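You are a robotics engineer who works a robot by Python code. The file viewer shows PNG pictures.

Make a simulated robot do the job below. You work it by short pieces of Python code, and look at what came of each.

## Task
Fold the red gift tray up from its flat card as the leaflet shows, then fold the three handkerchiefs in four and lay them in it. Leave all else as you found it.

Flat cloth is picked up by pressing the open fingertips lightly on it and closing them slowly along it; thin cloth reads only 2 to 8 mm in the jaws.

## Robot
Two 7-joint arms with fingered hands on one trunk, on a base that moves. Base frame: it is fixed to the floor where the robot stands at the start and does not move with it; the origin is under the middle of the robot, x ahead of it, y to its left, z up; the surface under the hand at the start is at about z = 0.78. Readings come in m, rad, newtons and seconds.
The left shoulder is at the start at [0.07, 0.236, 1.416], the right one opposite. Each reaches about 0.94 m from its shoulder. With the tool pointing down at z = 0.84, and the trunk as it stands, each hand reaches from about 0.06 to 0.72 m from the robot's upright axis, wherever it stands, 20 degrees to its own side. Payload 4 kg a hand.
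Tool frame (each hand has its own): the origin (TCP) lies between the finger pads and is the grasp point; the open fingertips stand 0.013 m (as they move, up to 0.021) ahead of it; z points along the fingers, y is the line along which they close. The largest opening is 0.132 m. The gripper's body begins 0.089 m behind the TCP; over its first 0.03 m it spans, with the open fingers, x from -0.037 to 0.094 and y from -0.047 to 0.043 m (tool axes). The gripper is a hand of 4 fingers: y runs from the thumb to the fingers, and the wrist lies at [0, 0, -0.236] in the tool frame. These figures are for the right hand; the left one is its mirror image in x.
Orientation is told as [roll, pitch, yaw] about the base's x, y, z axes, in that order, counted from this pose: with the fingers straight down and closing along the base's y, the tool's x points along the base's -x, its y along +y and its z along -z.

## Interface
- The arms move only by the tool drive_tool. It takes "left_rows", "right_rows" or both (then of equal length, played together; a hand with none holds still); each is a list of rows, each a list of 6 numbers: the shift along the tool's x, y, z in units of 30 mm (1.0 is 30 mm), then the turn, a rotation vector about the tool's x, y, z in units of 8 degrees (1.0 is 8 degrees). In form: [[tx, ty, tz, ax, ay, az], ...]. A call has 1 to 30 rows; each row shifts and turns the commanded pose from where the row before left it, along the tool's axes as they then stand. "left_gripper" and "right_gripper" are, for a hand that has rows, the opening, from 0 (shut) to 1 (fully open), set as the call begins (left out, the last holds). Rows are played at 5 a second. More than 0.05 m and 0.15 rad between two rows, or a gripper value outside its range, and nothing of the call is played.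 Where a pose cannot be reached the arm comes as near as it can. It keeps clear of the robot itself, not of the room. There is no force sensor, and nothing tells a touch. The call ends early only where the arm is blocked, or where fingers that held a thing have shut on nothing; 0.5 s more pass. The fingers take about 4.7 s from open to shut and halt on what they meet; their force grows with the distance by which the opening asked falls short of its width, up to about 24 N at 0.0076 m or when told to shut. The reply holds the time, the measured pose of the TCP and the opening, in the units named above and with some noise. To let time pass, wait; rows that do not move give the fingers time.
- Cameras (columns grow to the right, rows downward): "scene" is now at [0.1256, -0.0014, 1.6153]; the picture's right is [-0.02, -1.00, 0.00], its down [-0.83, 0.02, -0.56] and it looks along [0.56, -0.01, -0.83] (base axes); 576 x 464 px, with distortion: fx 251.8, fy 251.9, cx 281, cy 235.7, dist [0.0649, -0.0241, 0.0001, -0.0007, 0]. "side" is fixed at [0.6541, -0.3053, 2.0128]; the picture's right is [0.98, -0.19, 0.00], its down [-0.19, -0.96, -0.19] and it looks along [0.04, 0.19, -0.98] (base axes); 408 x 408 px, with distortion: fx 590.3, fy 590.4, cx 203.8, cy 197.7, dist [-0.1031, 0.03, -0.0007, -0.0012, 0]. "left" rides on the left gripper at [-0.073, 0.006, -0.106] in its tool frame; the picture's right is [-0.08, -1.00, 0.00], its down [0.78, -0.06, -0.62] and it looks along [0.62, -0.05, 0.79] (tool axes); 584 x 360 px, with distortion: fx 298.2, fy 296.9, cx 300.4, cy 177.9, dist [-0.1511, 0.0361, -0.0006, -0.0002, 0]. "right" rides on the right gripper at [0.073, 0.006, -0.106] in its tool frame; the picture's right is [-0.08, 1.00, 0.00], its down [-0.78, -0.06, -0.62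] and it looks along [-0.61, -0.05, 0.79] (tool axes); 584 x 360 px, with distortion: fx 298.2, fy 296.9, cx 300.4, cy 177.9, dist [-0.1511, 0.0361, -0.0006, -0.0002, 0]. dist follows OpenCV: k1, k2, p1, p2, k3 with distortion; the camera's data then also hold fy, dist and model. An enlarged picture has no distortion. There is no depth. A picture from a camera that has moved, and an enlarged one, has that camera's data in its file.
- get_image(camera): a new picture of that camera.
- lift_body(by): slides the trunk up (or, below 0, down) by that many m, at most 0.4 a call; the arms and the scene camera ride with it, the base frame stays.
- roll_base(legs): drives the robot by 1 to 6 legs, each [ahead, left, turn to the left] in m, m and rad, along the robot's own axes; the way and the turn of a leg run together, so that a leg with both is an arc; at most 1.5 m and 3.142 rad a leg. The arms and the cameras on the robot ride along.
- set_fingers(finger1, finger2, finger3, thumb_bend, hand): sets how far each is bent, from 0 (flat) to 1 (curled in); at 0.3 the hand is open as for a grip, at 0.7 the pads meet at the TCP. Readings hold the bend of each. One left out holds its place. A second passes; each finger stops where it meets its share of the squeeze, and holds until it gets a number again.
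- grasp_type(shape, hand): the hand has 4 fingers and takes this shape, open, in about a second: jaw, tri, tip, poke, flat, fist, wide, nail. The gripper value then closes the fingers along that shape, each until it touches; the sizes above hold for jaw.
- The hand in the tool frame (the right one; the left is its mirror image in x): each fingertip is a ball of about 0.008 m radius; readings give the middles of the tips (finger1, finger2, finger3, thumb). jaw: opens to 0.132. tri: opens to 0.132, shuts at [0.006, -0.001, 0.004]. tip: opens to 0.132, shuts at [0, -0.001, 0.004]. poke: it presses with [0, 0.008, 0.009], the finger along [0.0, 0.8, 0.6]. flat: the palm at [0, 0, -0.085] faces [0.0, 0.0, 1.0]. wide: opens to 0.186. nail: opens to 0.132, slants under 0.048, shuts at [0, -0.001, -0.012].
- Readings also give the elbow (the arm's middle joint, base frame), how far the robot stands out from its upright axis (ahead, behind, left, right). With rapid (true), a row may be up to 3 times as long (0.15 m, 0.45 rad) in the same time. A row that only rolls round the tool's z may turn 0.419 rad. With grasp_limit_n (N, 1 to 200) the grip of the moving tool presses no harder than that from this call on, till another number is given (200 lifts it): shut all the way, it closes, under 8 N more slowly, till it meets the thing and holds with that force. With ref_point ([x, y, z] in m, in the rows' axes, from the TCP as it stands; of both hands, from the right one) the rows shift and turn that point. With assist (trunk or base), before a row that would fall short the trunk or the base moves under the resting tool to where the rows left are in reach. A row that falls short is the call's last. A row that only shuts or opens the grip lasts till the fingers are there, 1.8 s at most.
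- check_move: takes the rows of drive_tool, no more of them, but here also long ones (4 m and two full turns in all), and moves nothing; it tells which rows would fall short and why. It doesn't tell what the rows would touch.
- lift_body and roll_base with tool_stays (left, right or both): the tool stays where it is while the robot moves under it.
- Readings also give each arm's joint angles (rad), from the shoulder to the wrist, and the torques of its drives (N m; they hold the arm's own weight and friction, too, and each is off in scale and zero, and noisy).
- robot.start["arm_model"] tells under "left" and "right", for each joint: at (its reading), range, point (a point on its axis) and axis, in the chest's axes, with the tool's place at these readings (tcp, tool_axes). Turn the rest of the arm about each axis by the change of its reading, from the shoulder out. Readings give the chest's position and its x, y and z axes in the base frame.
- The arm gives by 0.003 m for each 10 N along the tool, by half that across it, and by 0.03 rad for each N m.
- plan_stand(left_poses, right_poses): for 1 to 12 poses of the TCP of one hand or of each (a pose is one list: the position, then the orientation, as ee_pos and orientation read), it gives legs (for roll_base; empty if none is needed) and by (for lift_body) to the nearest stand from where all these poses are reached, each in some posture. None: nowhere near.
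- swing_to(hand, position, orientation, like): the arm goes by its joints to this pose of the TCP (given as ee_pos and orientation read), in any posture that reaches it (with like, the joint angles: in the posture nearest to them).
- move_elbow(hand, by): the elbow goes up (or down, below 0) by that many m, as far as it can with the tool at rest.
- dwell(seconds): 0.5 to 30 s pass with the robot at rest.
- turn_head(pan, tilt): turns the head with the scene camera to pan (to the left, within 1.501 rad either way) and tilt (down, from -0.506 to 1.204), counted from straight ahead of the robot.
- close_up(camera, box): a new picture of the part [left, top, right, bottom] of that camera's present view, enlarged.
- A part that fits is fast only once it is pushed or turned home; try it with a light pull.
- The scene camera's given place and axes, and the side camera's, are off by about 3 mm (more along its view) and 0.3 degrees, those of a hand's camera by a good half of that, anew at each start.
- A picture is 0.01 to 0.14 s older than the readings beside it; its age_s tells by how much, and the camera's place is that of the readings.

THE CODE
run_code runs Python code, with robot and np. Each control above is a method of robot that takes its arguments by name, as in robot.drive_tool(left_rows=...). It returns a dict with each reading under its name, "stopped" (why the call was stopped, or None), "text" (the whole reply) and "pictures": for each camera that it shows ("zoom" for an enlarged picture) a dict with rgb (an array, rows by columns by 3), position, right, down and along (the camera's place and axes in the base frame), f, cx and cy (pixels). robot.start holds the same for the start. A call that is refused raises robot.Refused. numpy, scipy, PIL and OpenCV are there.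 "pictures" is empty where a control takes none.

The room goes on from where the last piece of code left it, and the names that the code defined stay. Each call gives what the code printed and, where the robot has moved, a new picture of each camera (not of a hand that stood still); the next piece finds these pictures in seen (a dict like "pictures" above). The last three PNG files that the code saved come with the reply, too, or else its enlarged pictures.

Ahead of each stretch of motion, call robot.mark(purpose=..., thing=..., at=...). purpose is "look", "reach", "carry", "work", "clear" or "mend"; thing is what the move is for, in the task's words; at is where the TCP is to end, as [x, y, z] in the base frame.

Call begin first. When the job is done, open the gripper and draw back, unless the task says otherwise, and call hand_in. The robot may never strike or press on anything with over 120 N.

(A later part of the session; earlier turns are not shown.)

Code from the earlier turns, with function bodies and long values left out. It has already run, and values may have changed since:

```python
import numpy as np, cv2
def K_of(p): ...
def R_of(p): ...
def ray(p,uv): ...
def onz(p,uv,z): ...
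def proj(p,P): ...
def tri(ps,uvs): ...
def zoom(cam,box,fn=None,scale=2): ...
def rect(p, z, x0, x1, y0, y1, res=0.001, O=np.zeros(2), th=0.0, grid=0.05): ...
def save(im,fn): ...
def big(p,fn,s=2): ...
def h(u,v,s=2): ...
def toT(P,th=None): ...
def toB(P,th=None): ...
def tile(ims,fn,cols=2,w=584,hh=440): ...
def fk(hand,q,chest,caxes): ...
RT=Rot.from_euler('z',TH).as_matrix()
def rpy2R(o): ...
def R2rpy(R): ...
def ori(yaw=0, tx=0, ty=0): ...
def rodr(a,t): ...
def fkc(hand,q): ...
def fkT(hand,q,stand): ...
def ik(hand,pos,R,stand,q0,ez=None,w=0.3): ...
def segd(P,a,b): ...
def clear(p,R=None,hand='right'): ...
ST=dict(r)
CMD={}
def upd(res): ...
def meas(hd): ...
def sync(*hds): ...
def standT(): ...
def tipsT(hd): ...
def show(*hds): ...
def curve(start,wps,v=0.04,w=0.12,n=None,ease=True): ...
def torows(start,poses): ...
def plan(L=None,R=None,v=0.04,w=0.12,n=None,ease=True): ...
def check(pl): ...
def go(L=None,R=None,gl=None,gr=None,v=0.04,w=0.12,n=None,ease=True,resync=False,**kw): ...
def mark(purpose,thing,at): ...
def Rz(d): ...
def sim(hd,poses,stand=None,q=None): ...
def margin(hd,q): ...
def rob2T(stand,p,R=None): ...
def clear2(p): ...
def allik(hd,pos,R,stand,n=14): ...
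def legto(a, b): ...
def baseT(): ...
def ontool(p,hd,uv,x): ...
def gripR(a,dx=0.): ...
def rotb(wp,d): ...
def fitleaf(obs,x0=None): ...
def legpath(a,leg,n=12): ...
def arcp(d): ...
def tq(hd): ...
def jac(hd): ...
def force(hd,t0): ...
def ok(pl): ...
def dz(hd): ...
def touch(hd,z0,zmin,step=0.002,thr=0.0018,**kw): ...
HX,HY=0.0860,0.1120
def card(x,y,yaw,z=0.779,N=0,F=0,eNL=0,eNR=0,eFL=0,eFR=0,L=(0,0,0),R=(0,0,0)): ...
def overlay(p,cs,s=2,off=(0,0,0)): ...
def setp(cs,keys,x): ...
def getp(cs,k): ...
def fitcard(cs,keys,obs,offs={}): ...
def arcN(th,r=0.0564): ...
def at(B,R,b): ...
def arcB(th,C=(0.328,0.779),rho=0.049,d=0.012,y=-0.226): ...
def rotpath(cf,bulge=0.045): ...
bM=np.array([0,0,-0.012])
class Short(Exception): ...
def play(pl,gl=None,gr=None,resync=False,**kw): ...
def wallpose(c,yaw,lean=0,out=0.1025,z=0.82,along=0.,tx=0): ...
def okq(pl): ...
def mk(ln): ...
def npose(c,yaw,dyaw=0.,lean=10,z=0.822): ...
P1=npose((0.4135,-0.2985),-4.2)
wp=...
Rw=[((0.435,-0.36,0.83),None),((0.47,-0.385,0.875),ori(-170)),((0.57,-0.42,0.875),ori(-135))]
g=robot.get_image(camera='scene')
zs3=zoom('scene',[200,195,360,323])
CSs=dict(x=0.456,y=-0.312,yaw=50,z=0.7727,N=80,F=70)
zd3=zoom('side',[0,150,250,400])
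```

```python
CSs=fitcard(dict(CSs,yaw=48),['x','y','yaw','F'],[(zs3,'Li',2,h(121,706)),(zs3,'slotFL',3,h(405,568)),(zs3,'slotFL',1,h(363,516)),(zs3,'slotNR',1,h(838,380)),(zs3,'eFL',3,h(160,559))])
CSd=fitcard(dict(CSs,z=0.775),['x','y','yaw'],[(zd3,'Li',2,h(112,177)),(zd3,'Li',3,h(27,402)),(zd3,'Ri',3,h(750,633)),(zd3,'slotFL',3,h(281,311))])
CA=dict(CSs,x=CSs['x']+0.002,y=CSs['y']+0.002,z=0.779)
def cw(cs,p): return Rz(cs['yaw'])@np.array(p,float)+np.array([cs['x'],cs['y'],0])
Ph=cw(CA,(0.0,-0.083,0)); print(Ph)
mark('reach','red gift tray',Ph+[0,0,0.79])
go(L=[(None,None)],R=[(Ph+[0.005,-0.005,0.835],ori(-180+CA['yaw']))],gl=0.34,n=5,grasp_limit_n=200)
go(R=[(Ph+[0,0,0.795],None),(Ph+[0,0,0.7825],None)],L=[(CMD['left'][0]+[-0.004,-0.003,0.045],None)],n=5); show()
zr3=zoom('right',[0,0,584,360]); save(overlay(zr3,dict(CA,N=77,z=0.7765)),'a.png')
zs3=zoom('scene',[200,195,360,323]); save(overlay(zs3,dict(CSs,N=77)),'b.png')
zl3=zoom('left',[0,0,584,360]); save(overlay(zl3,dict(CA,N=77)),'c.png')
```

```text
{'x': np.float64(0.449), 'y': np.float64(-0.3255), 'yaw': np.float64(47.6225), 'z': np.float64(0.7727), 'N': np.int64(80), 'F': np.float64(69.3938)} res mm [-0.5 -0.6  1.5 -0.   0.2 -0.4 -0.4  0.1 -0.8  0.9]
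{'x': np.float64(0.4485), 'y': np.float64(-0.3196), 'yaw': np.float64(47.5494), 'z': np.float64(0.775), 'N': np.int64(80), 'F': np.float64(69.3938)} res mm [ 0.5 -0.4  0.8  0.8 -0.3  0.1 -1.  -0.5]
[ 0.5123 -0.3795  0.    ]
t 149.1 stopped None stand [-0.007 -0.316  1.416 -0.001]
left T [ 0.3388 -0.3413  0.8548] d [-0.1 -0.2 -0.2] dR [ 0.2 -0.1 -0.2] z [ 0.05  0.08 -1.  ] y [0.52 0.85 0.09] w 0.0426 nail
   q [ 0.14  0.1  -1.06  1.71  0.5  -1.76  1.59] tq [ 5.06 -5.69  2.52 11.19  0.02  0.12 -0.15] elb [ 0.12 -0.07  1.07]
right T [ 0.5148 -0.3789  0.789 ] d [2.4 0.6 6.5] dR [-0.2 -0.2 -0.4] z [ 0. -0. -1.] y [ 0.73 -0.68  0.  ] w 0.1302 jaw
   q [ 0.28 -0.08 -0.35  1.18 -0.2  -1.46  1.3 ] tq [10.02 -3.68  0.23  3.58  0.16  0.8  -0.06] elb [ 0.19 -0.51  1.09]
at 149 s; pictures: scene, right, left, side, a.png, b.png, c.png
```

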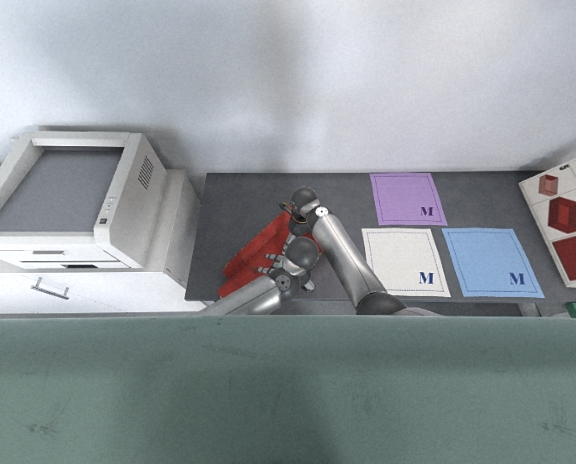

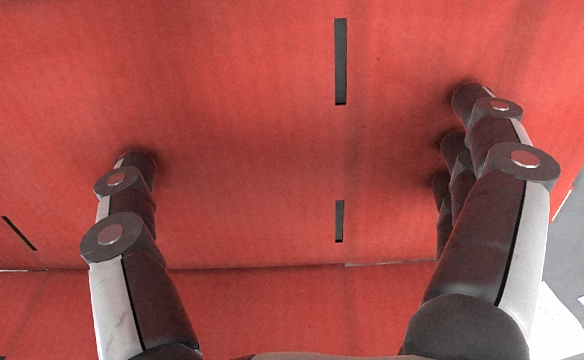

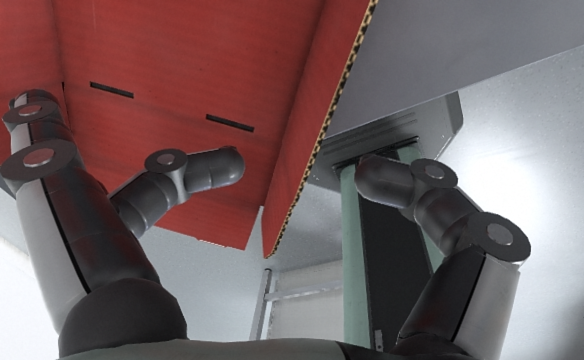

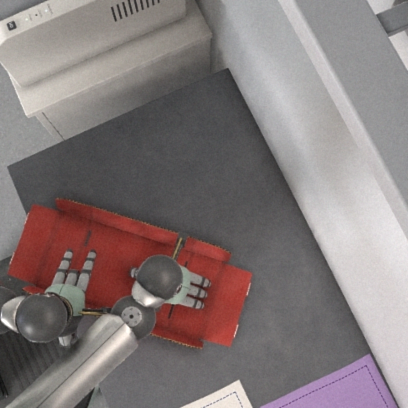

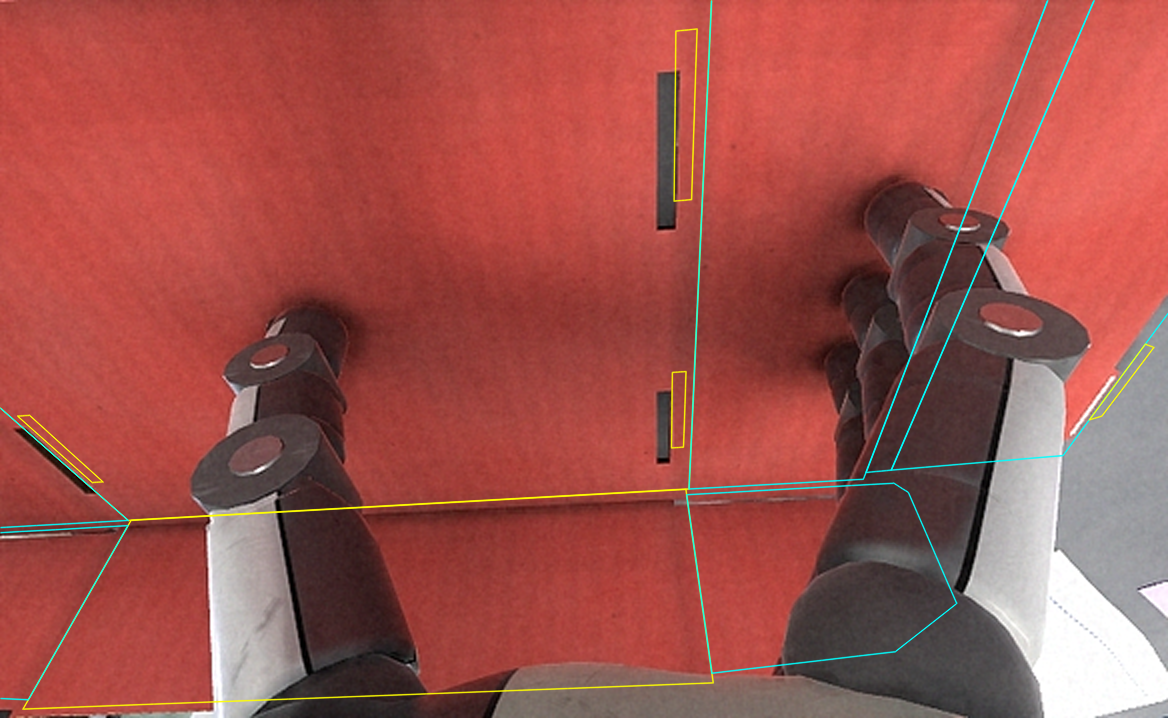

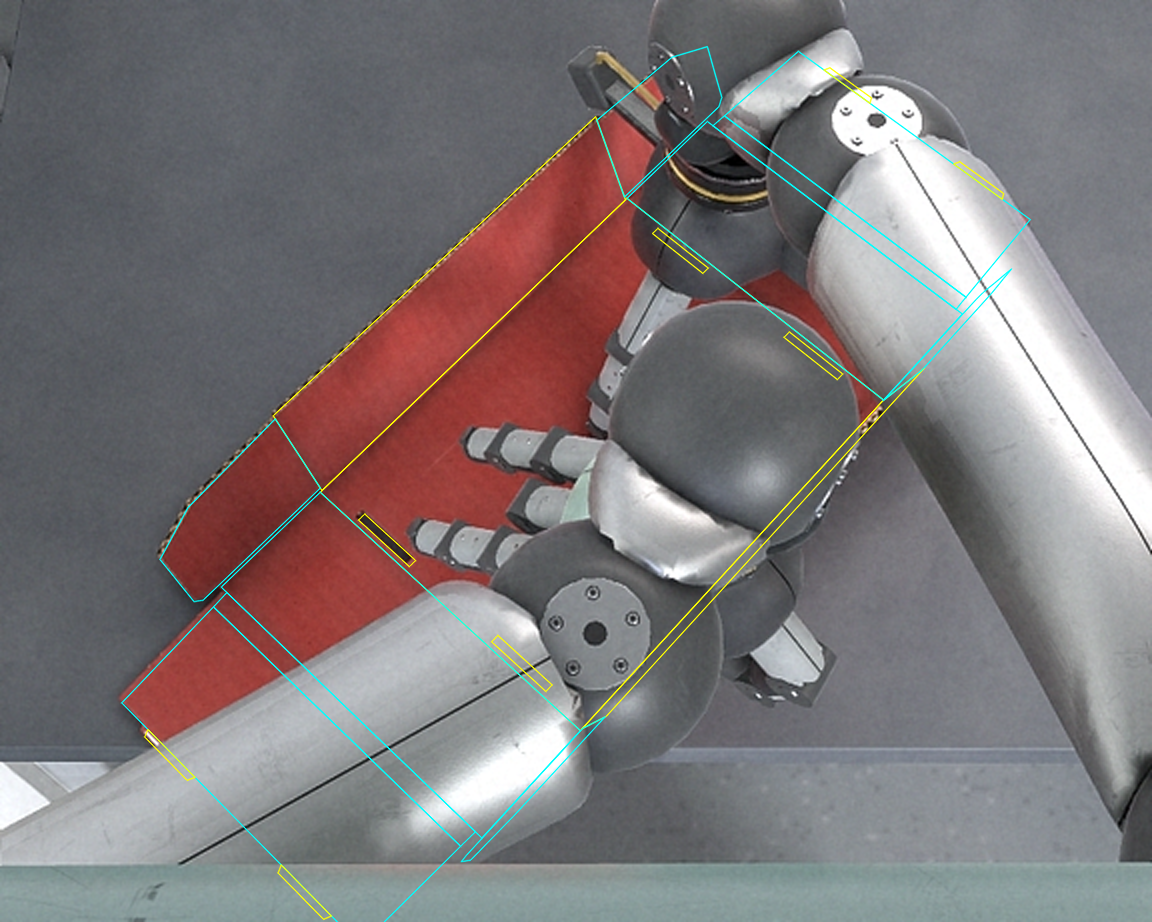

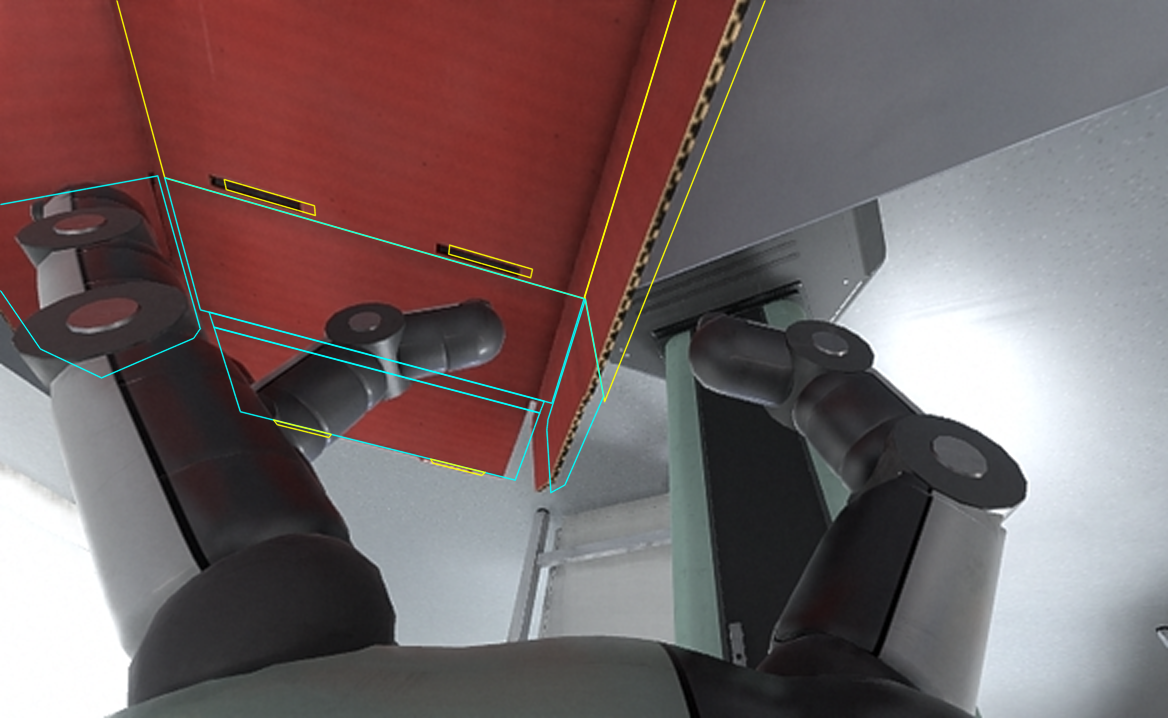

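```python
CL=fitcard(dict(CA,N=77),['x','y'],[(zl3,'slotFL',1,h(209,176)),(zl3,'slotFL',3,h(300,211)),(zl3,'slotNL',0,h(436,243)),(zl3,'slotNL',2,h(520,274)),(zl3,'Li',3,h(503,477))])
bF=np.array([0,0.008,0.005])
def endpose(cs,x,eta,zeta,lam,b=bF,sy=1,roll=0,dyaw=0):
    # x: card x; eta: outward from the end crease; zeta: height over the bottom
    Z=Rz(cs['yaw']); R=Z@Rz(dyaw)@(ori(-180,roll,lam) if sy>0 else ori(0,roll,-lam))
    return at(cw(cs,(x,sy*(HY+eta),0))+[0,0,cs['z']+zeta],R,b)
def earpose(cs,sx,u,eta,zeta=0.036,lam=45,sy=1): return endpose(cs,sx*(HX-u),eta,zeta,lam,sy=sy)
SW_IN=[(-0.02,0.050),(0.02,0.040),(0.05,0.018),(0.06,0.0),(0.058,-0.022),(0.047,-0.038)]
SW_OUT=[(0.058,-0.02),(0.057,0.008),(0.052,0.045)]
app=[((0.30,-0.335,0.885),ori(-60,-12,3)),earpose(CL,-1,-0.066,0.05,0.085,38),earpose(CL,-1,-0.062,0.05)]
allw=app+[earpose(CL,-1,*q) for q in SW_IN+SW_OUT]
pl=plan(L=allw,v=0.035,w=0.14); print(len(pl['left']),okq(pl))
for x in sim('left',pl['left'])[::3]: print(np.round(x[0],2),np.round(x[3][3],2),np.round(x[3][5],2))
```

```text
{'x': np.float64(0.4545), 'y': np.float64(-0.3191), 'yaw': np.float64(47.6225), 'z': np.float64(0.779), 'N': np.int64(77), 'F': np.float64(69.3938)} res mm [-0.  -0.2  0.3  0.3 -0.3 -0.6 -1.3  0.1  1.3  0.4]
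24 (True, '')
[ 0.13  0.13 -1.07  1.76  0.48 -1.75  1.56] [ 0.12 -0.06  1.07] [ 0.32 -0.36  1.1 ]
[ 0.09  0.29 -1.17  1.98  0.37 -1.65  1.41] [ 0.1  -0.01  1.08] [ 0.26 -0.33  1.12]
[ 0.26  0.47 -1.47  2.09  0.27 -1.5   1.44] [0.15 0.05 1.1 ] [ 0.2  -0.3   1.11]
[ 0.79  0.45 -2.18  2.15  0.35 -1.38  1.64] [0.28 0.05 1.18] [ 0.15 -0.27  1.09]
[ 0.84  0.32 -2.57  2.09  1.17 -1.17  0.81] [0.29 0.01 1.17] [ 0.12 -0.23  1.06]
[ 0.71  0.4  -2.57  1.85  1.13 -0.82  0.77] [0.25 0.04 1.15] [ 0.11 -0.19  0.98]
[ 0.93  0.56 -2.55  1.86  0.81 -0.68  1.05] [0.29 0.09 1.22] [ 0.2  -0.14  0.98]
[ 0.97  0.55 -2.5   1.82  0.7  -0.68  1.13] [0.3  0.09 1.22] [ 0.23 -0.15  0.98]
at 149 s; pictures: scene, side
```

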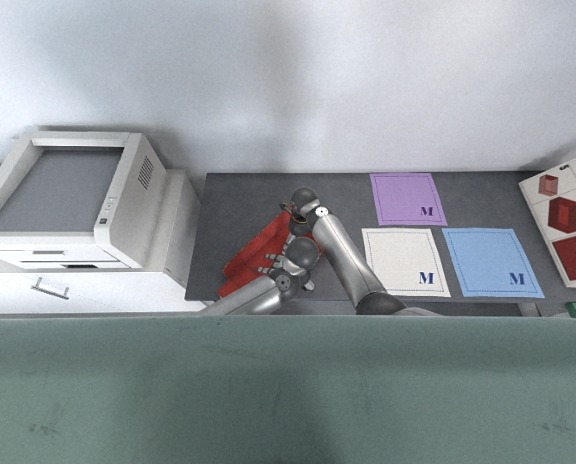

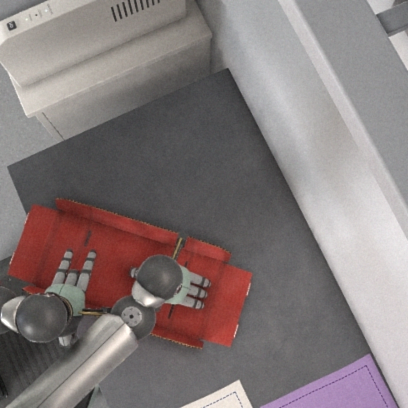

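```python
import inspect
print(SW_IN,SW_OUT,CL,bF)
show()
```

```text
[(-0.02, 0.05), (0.02, 0.04), (0.05, 0.018), (0.06, 0.0), (0.058, -0.022), (0.047, -0.038)] [(0.058, -0.02), (0.057, 0.008), (0.052, 0.045)] {'x': 0.45452449201762873, 'y': -0.31907703977202206, 'yaw': 47.62253560265855, 'z': 0.779, 'N': 77, 'F': 69.39377438129074} [0.    0.008 0.005]
t 149.1 stopped None stand [-0.007 -0.316  1.416 -0.001]
left T [ 0.3388 -0.3413  0.8548] d [-0.1 -0.2 -0.2] dR [ 0.2 -0.1 -0.2] z [ 0.05  0.08 -1.  ] y [0.52 0.85 0.09] w 0.0426 nail
   q [ 0.14  0.1  -1.06  1.71  0.5  -1.76  1.59] tq [ 5.06 -5.69  2.52 11.19  0.02  0.12 -0.15] elb [ 0.12 -0.07  1.07]
right T [ 0.5148 -0.3789  0.789 ] d [2.4 0.6 6.5] dR [-0.2 -0.2 -0.4] z [ 0. -0. -1.] y [ 0.73 -0.68  0.  ] w 0.1302 jaw
   q [ 0.28 -0.08 -0.35  1.18 -0.2  -1.46  1.3 ] tq [10.02 -3.68  0.23  3.58  0.16  0.8  -0.06] elb [ 0.19 -0.51  1.09]
at 149 s; pictures: none, as the robot has not moved
```

```python
ps=robot.get_image(camera='scene')['pictures']['scene']
pl_=robot.get_image(camera='left')['pictures']['left']
pd=robot.get_image(camera='side')['pictures']['side']
big(ps,'a.png'); big(pl_,'b.png'); big(pd,'c.png')
```

```text
at 149 s; pictures: a.png, b.png, c.png
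```

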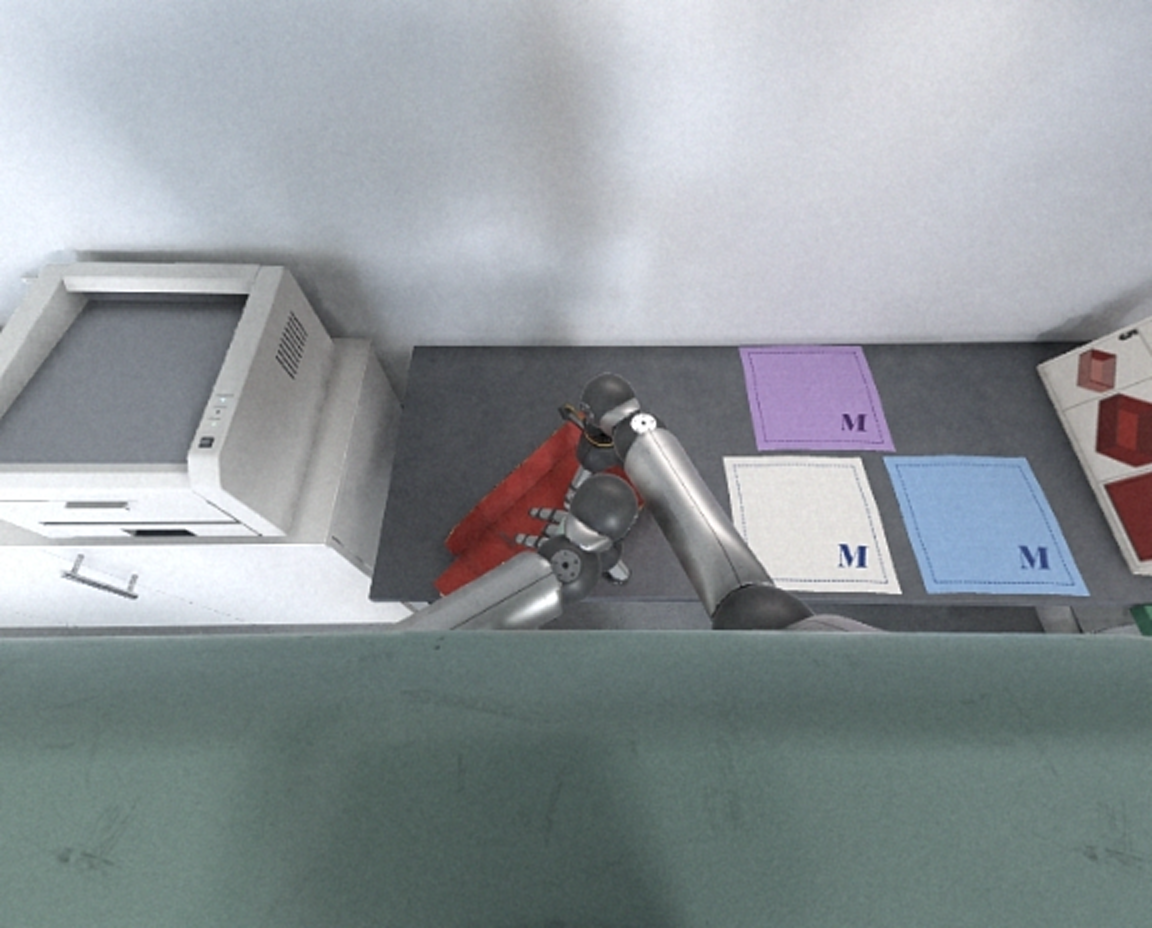

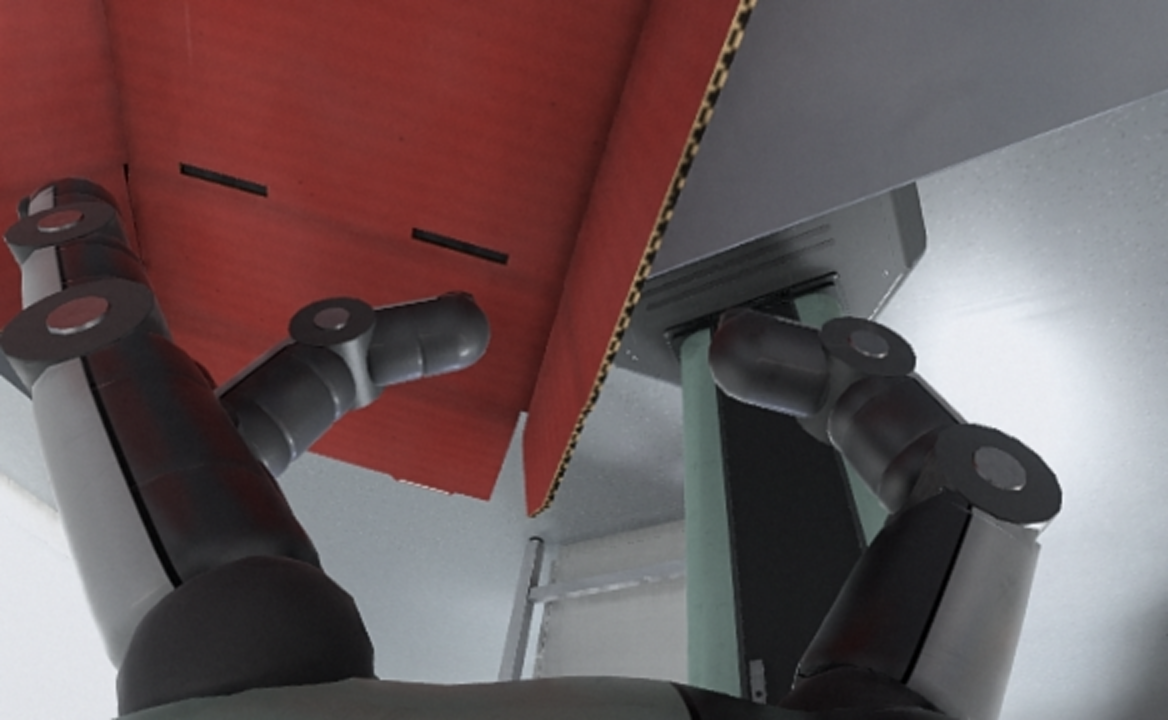

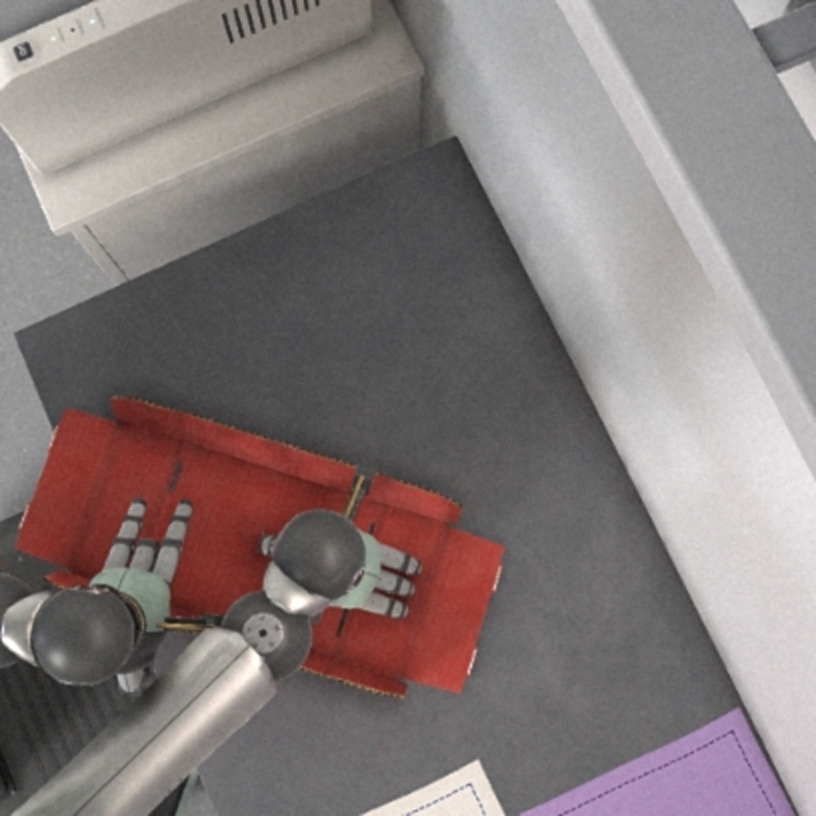

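```python
import time
print([ (np.round(a[0],3)) for a in app])
mark('reach','red gift tray ear',app[-1][0])
upd(robot.grasp_type(shape='jaw',hand='left'))
pl=plan(L=app,n=24)
if ok(pl):
    play(pl,gl=0)
show()
```

```text
[array([ 0.3  , -0.335,  0.885]), array([ 0.225, -0.316,  0.863]), array([ 0.228, -0.313,  0.813])]
t 156.3 stopped None stand [-0.007 -0.315  1.416 -0.001]
left T [ 0.2284 -0.3122  0.8129] d [0.1 0.8 0. ] dR [-0.1 -0.2 -0.1] z [ 0.52 -0.48 -0.7 ] y [ 0.52 -0.48  0.71] w 0.0 jaw
   q [ 0.43  0.58 -2.16  1.87  0.94 -0.66  0.52] tq [ 2.9   2.27  2.14 10.29  0.58  0.64 -0.02] elb [0.17 0.09 1.13]
right T [ 0.5152 -0.3785  0.7892] d [2.9 1.  6.7] dR [ 0.  -0.2 -0.1] z [ 0.  0. -1.] y [ 0.74 -0.68  0.  ] w 0.1308 jaw
   q [ 0.28 -0.08 -0.34  1.18 -0.2  -1.47  1.29] tq [ 8.96 -3.41 -0.39  3.59  0.11  0.59  0.07] elb [ 0.19 -0.51  1.09]
at 156 s; pictures: scene, left, side
```

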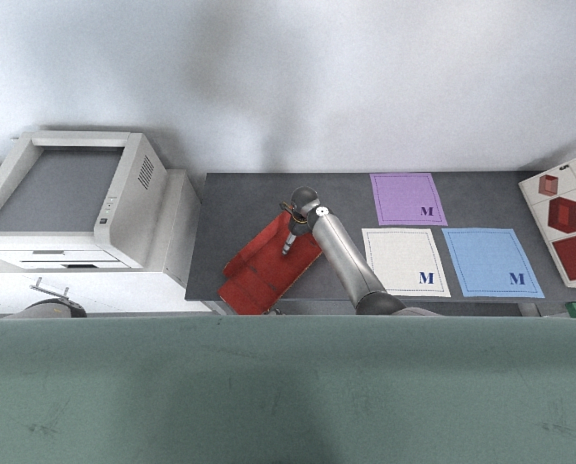

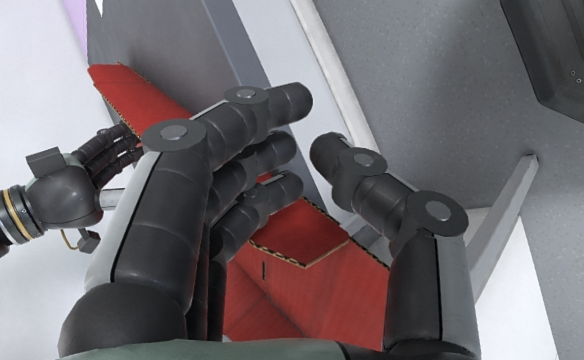

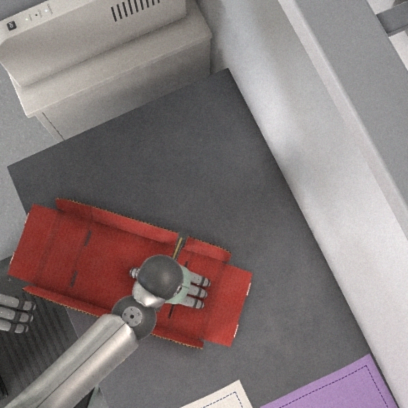

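```python
save(overlay(seen['left'],CL),'a.png')
z=zoom('side',(0,180,130,340)); save(overlay(z,CSs,s=2,off=(0,0.005,-0.003)),'b.png')
pl=plan(L=[earpose(CL,-1,u,e) for u,e in SW_IN],v=0.015)
print(len(pl['left']),okq(pl))
```

```text
14 (True, '')
at 156 s; pictures: scene, side, a.png, b.png
```

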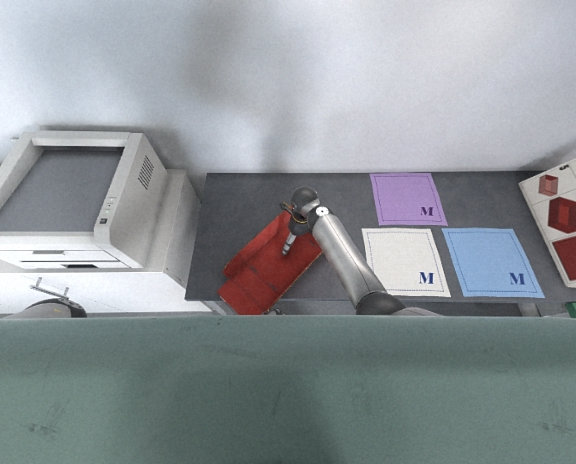

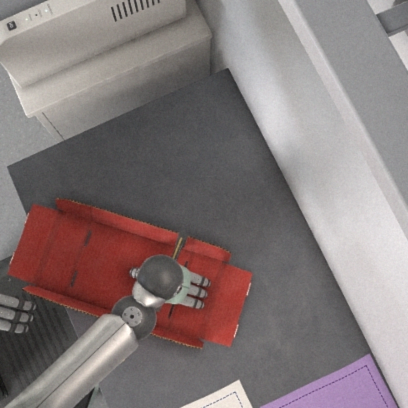

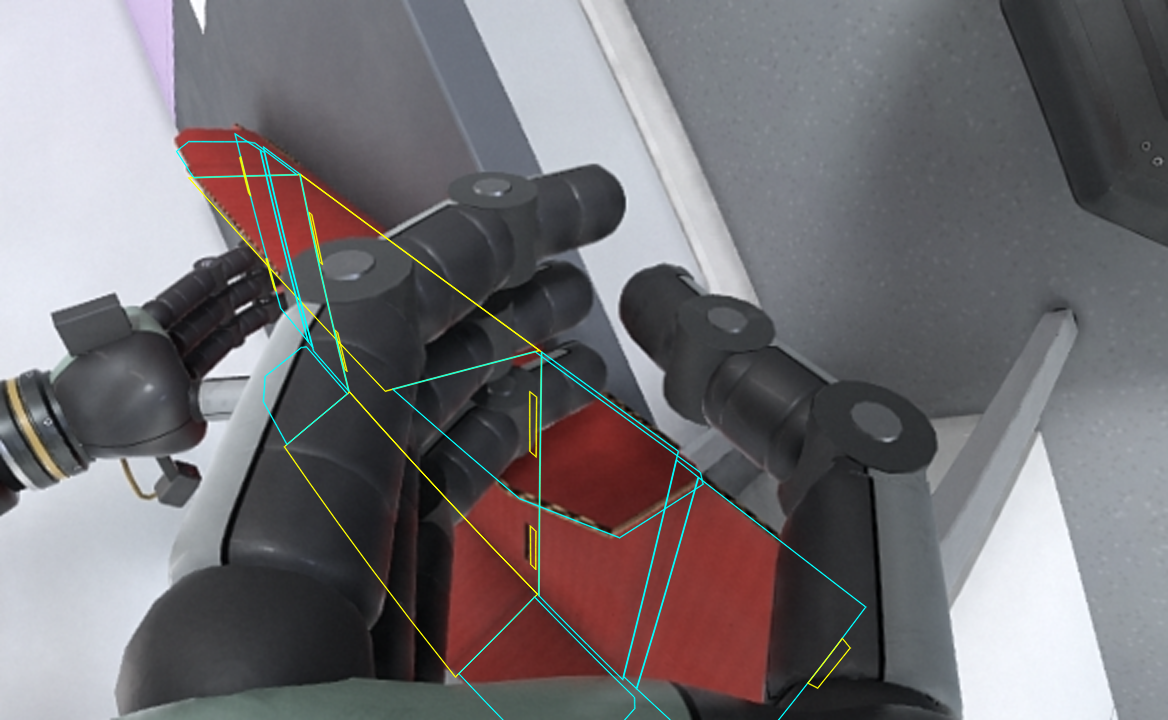

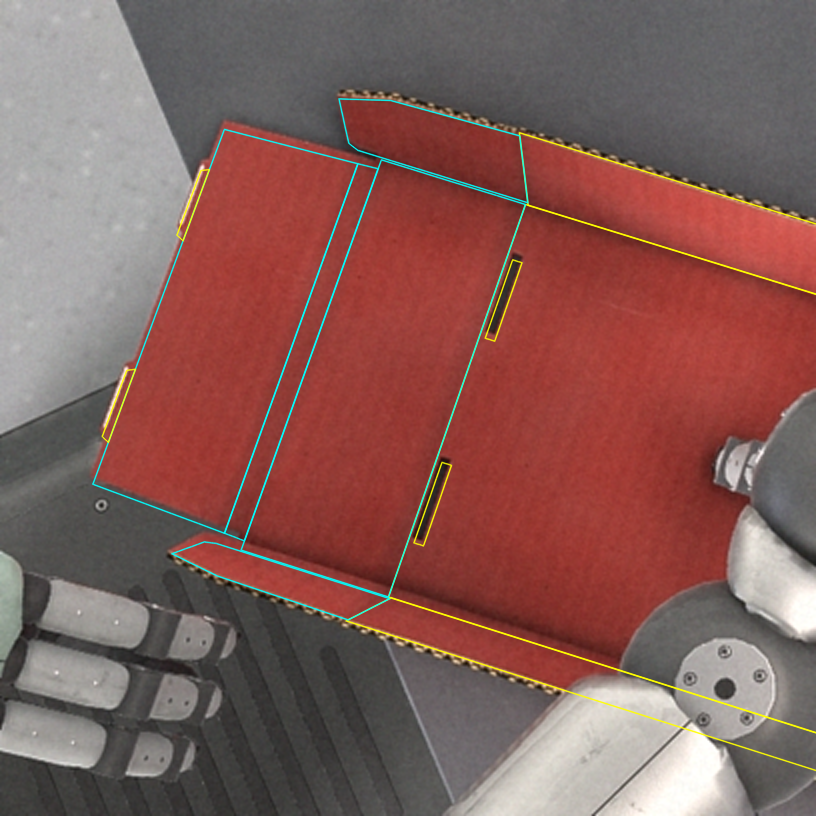

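```python
mark('work','red gift tray ear',pl['left'][-1][0])
play(pl)
show('left')
z=zoom('side',(0,170,150,340)); save(overlay(z,CSs,s=2,off=(0,0.005,-0.003)),'b.png')
```

```text
t 159.5 stopped None stand [-0.006 -0.315  1.416 -0.001]
left T [ 0.3667 -0.2909  0.8127] d [-0.1  0.9 -0.2] dR [-0.1 -0.1 -0. ] z [ 0.52 -0.48 -0.71] y [ 0.52 -0.48  0.71] w 0.0 jaw
   q [ 0.68  0.66 -2.03  1.81  0.47 -0.62  0.92] tq [ 6.58  2.16  6.06  8.97  1.01  0.55 -0.12] elb [0.23 0.11 1.18]
at 160 s; pictures: scene, left, side, b.png
```

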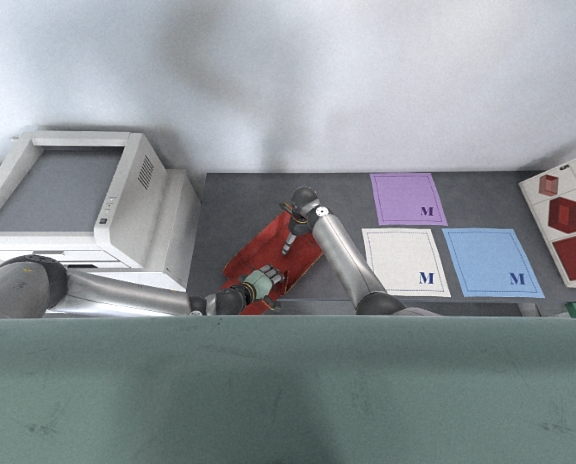

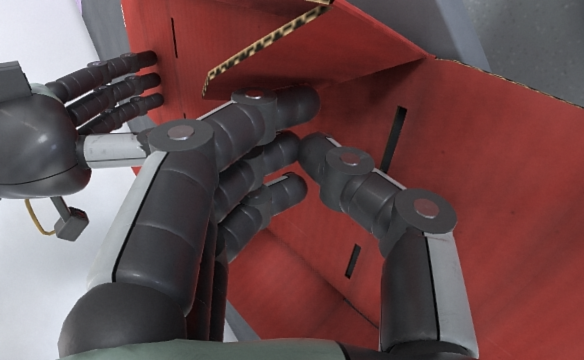

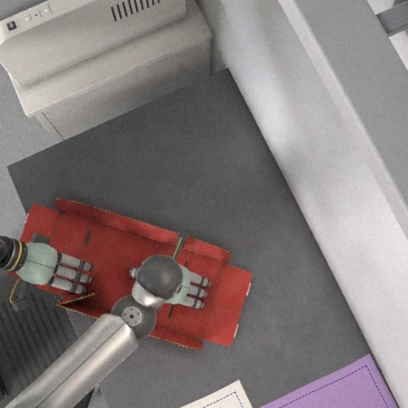

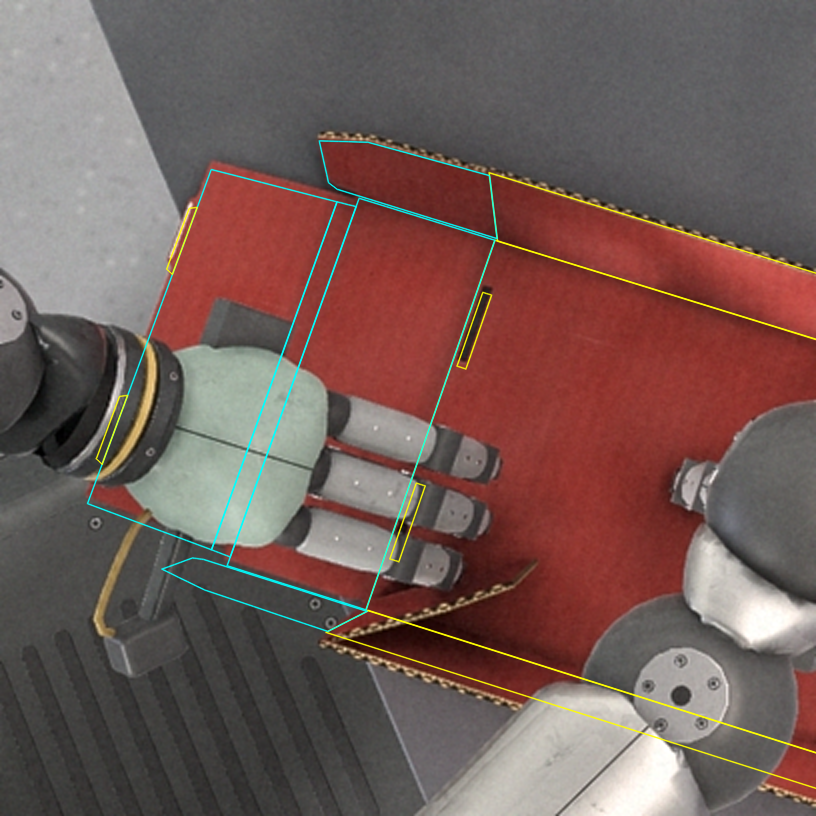

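```python
upd(robot.dwell(seconds=2.0))
W=[earpose(CL,-1,u,e) for u,e in SW_OUT[:2]]+[earpose(CL,-1,0.07,0.045,0.045),endpose(CL,0.04,0.065,0.078,45),endpose(CL,0.11,0.065,0.085,45),endpose(CL,0.152,0.055,0.068,45),earpose(CL,1,-0.068,0.05)]
pl=plan(L=W,v=0.028)
print(len(pl['left']))
mark('reach','red gift tray ear',W[-1][0])
play(pl)
show('left')
z=zoom('side',(0,150,170,340)); save(overlay(z,CSs,s=2,off=(0,0.005,-0.003)),'b.png')
```

```text
12
t 164.5 stopped None stand [-0.006 -0.314  1.416 -0.001]
left T [ 0.4324 -0.089   0.8132] d [0.6 1.  0.3] dR [-0.1  0.   0. ] z [ 0.52 -0.48 -0.71] y [ 0.52 -0.47  0.71] w 0.0 jaw
   q [ 0.87  1.02 -2.1   1.7   0.33 -0.16  1.08] tq [ 7.17  5.45  6.39  5.2   1.16  0.43 -0.16] elb [0.21 0.2  1.27]
at 165 s; pictures: scene, left, side, b.png
```

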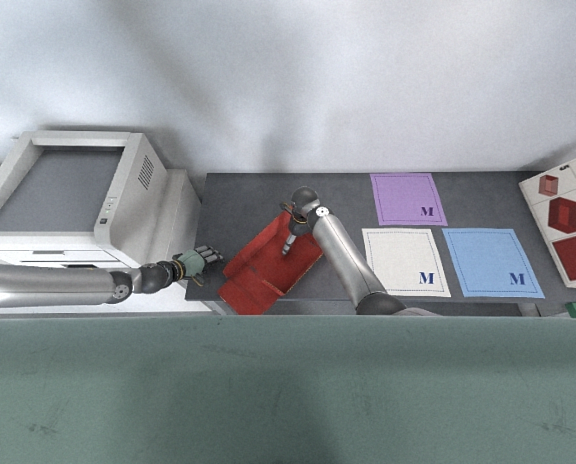

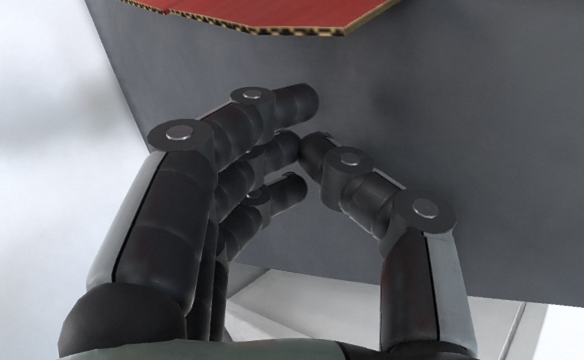

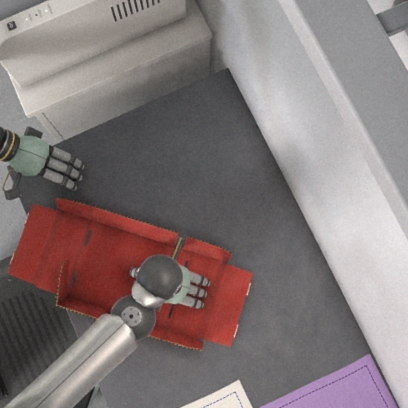

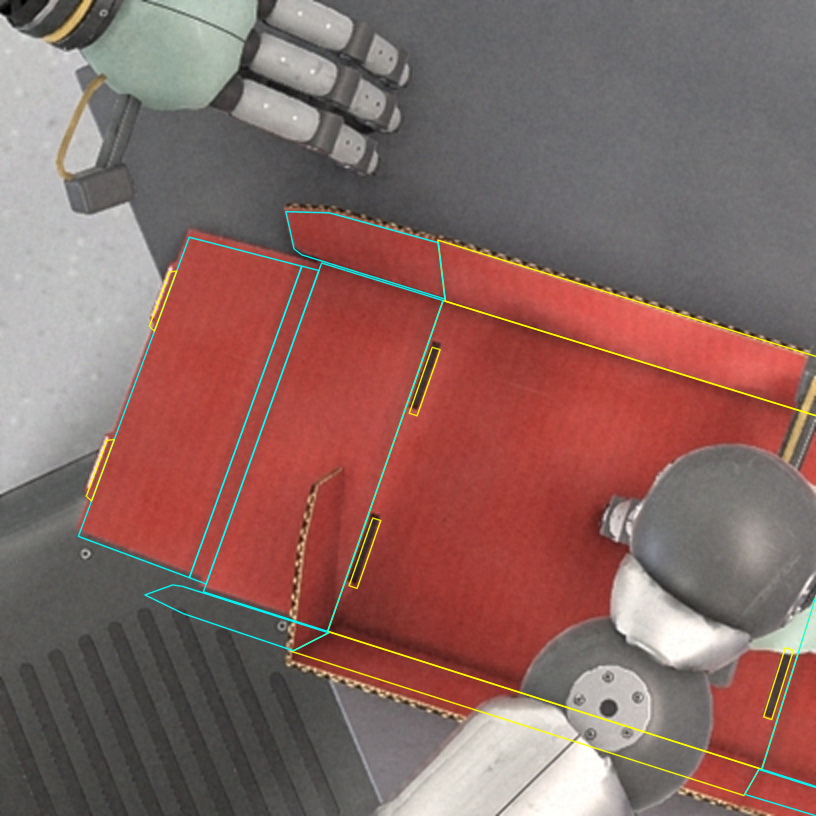

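```python
W=[earpose(CL,1,u,e) for u,e in SW_IN]
pl=plan(L=W,v=0.016)
mark('work','red gift tray ear',W[-1][0])
play(pl)
show('left')
z=zoom('side',(0,150,170,340)); save(overlay(z,CSs,s=2,off=(0,0.005,-0.003)),'b.png')
```

```text
t 167.6 stopped None stand [-0.006 -0.314  1.416 -0.001]
left T [ 0.4202 -0.2339  0.8129] d [0.9 0.2 0. ] dR [-0.1  0.   0. ] z [ 0.52 -0.48 -0.71] y [ 0.52 -0.47  0.71] w 0.0 jaw
   q [ 0.79  0.76 -2.03  1.76  0.34 -0.48  1.05] tq [ 7.87  3.6   7.69  6.76  1.37  0.37 -0.17] elb [0.25 0.14 1.22]
at 168 s; pictures: scene, left, side, b.png
```

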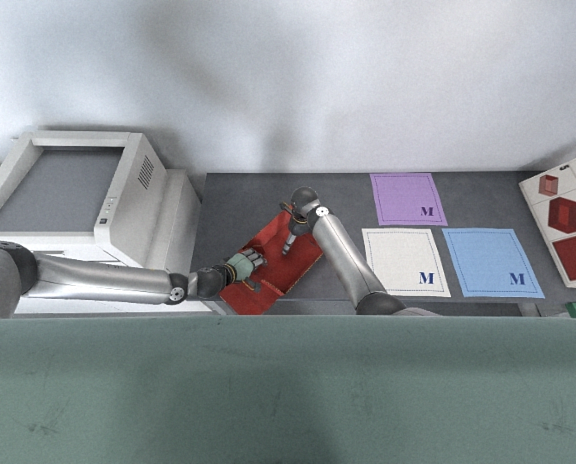

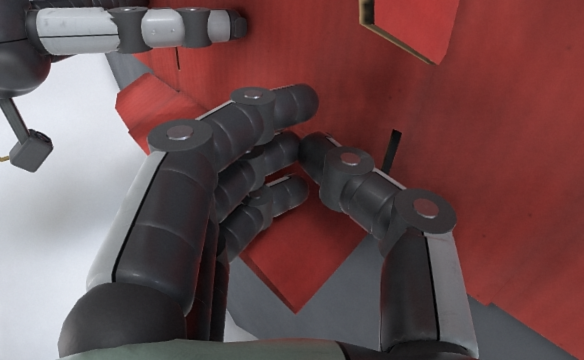

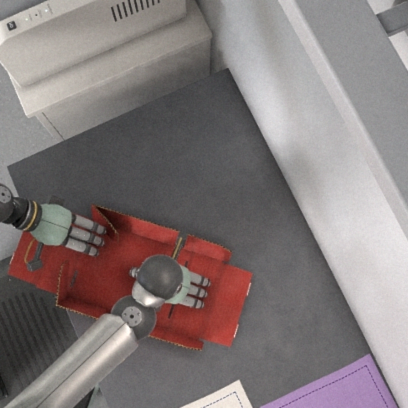

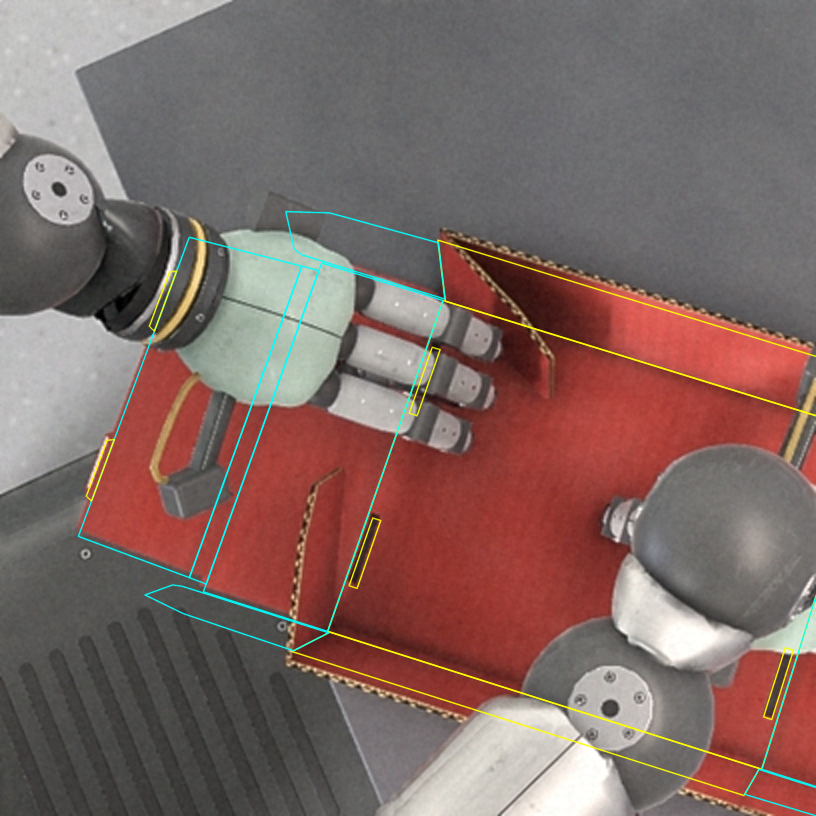

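```python
p=seen['left']
P,Rm=meas('left')
def toolpt(p,uv,x,hd='left'):
    P,Rm=meas(hd); o=Rm.T@(RT.T@np.array(p['position'])-P); v=Rm.T@(RT.T@ray(p,uv)[0]); return o+v*(x-o[0])/v[0]
print('PIP',toolpt(p,(180,132),-0.033),'DIP',toolpt(p,(252,96),-0.032),'tip',toolpt(p,(300,104),-0.023))
print('tMCP',toolpt(p,(427,208),-0.011),'tIP',toolpt(p,(350,159),-0.010),'tip',toolpt(p,(317,149),0))
print(ST['left_fingertips'],{k:v for k,v in ST.items() if 'left' in k and 'joint' not in k})
```

```text
PIP [-0.033   0.0346 -0.0395] DIP [-0.032   0.0194 -0.0112] tip [-0.023   0.0025  0.0051]
tMCP [-0.011  -0.0393 -0.0393] tIP [-0.01   -0.0177 -0.0128] tip [ 0.     -0.007   0.0086]
[[-0.0227, 0.0025, 0.0058], [-0.0003, 0.0053, 0.0059], [0.0229, 0.0005, 0.0046], [0.0002, -0.0078, 0.0029]] {'left_ee_pos': [0.465, -0.1229, 0.8129], 'left_orientation': [0.787, -0.002, -2.06], 'left_gripper_width': 0.0, 'left_shape': 'jaw', 'left_bend': [0.72, 0.7, 0.73, 0.7], 'left_fingertips': [[-0.0227, 0.0025, 0.0058], [-0.0003, 0.0053, 0.0059], [0.0229, 0.0005, 0.0046], [0.0002, -0.0078, 0.0029]], 'left_elbow': [0.2031, 0.196, 1.2173], 'trunk travel left (down, up)': [-0.896, 0.044], 'left hand out of reach, approached as far as the arm can': "row 2 (row 2: the arm would meet the robot's body; short by 0.008 m and 0.017 rad)"}
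at 168 s; pictures: none, as the robot has not moved
```

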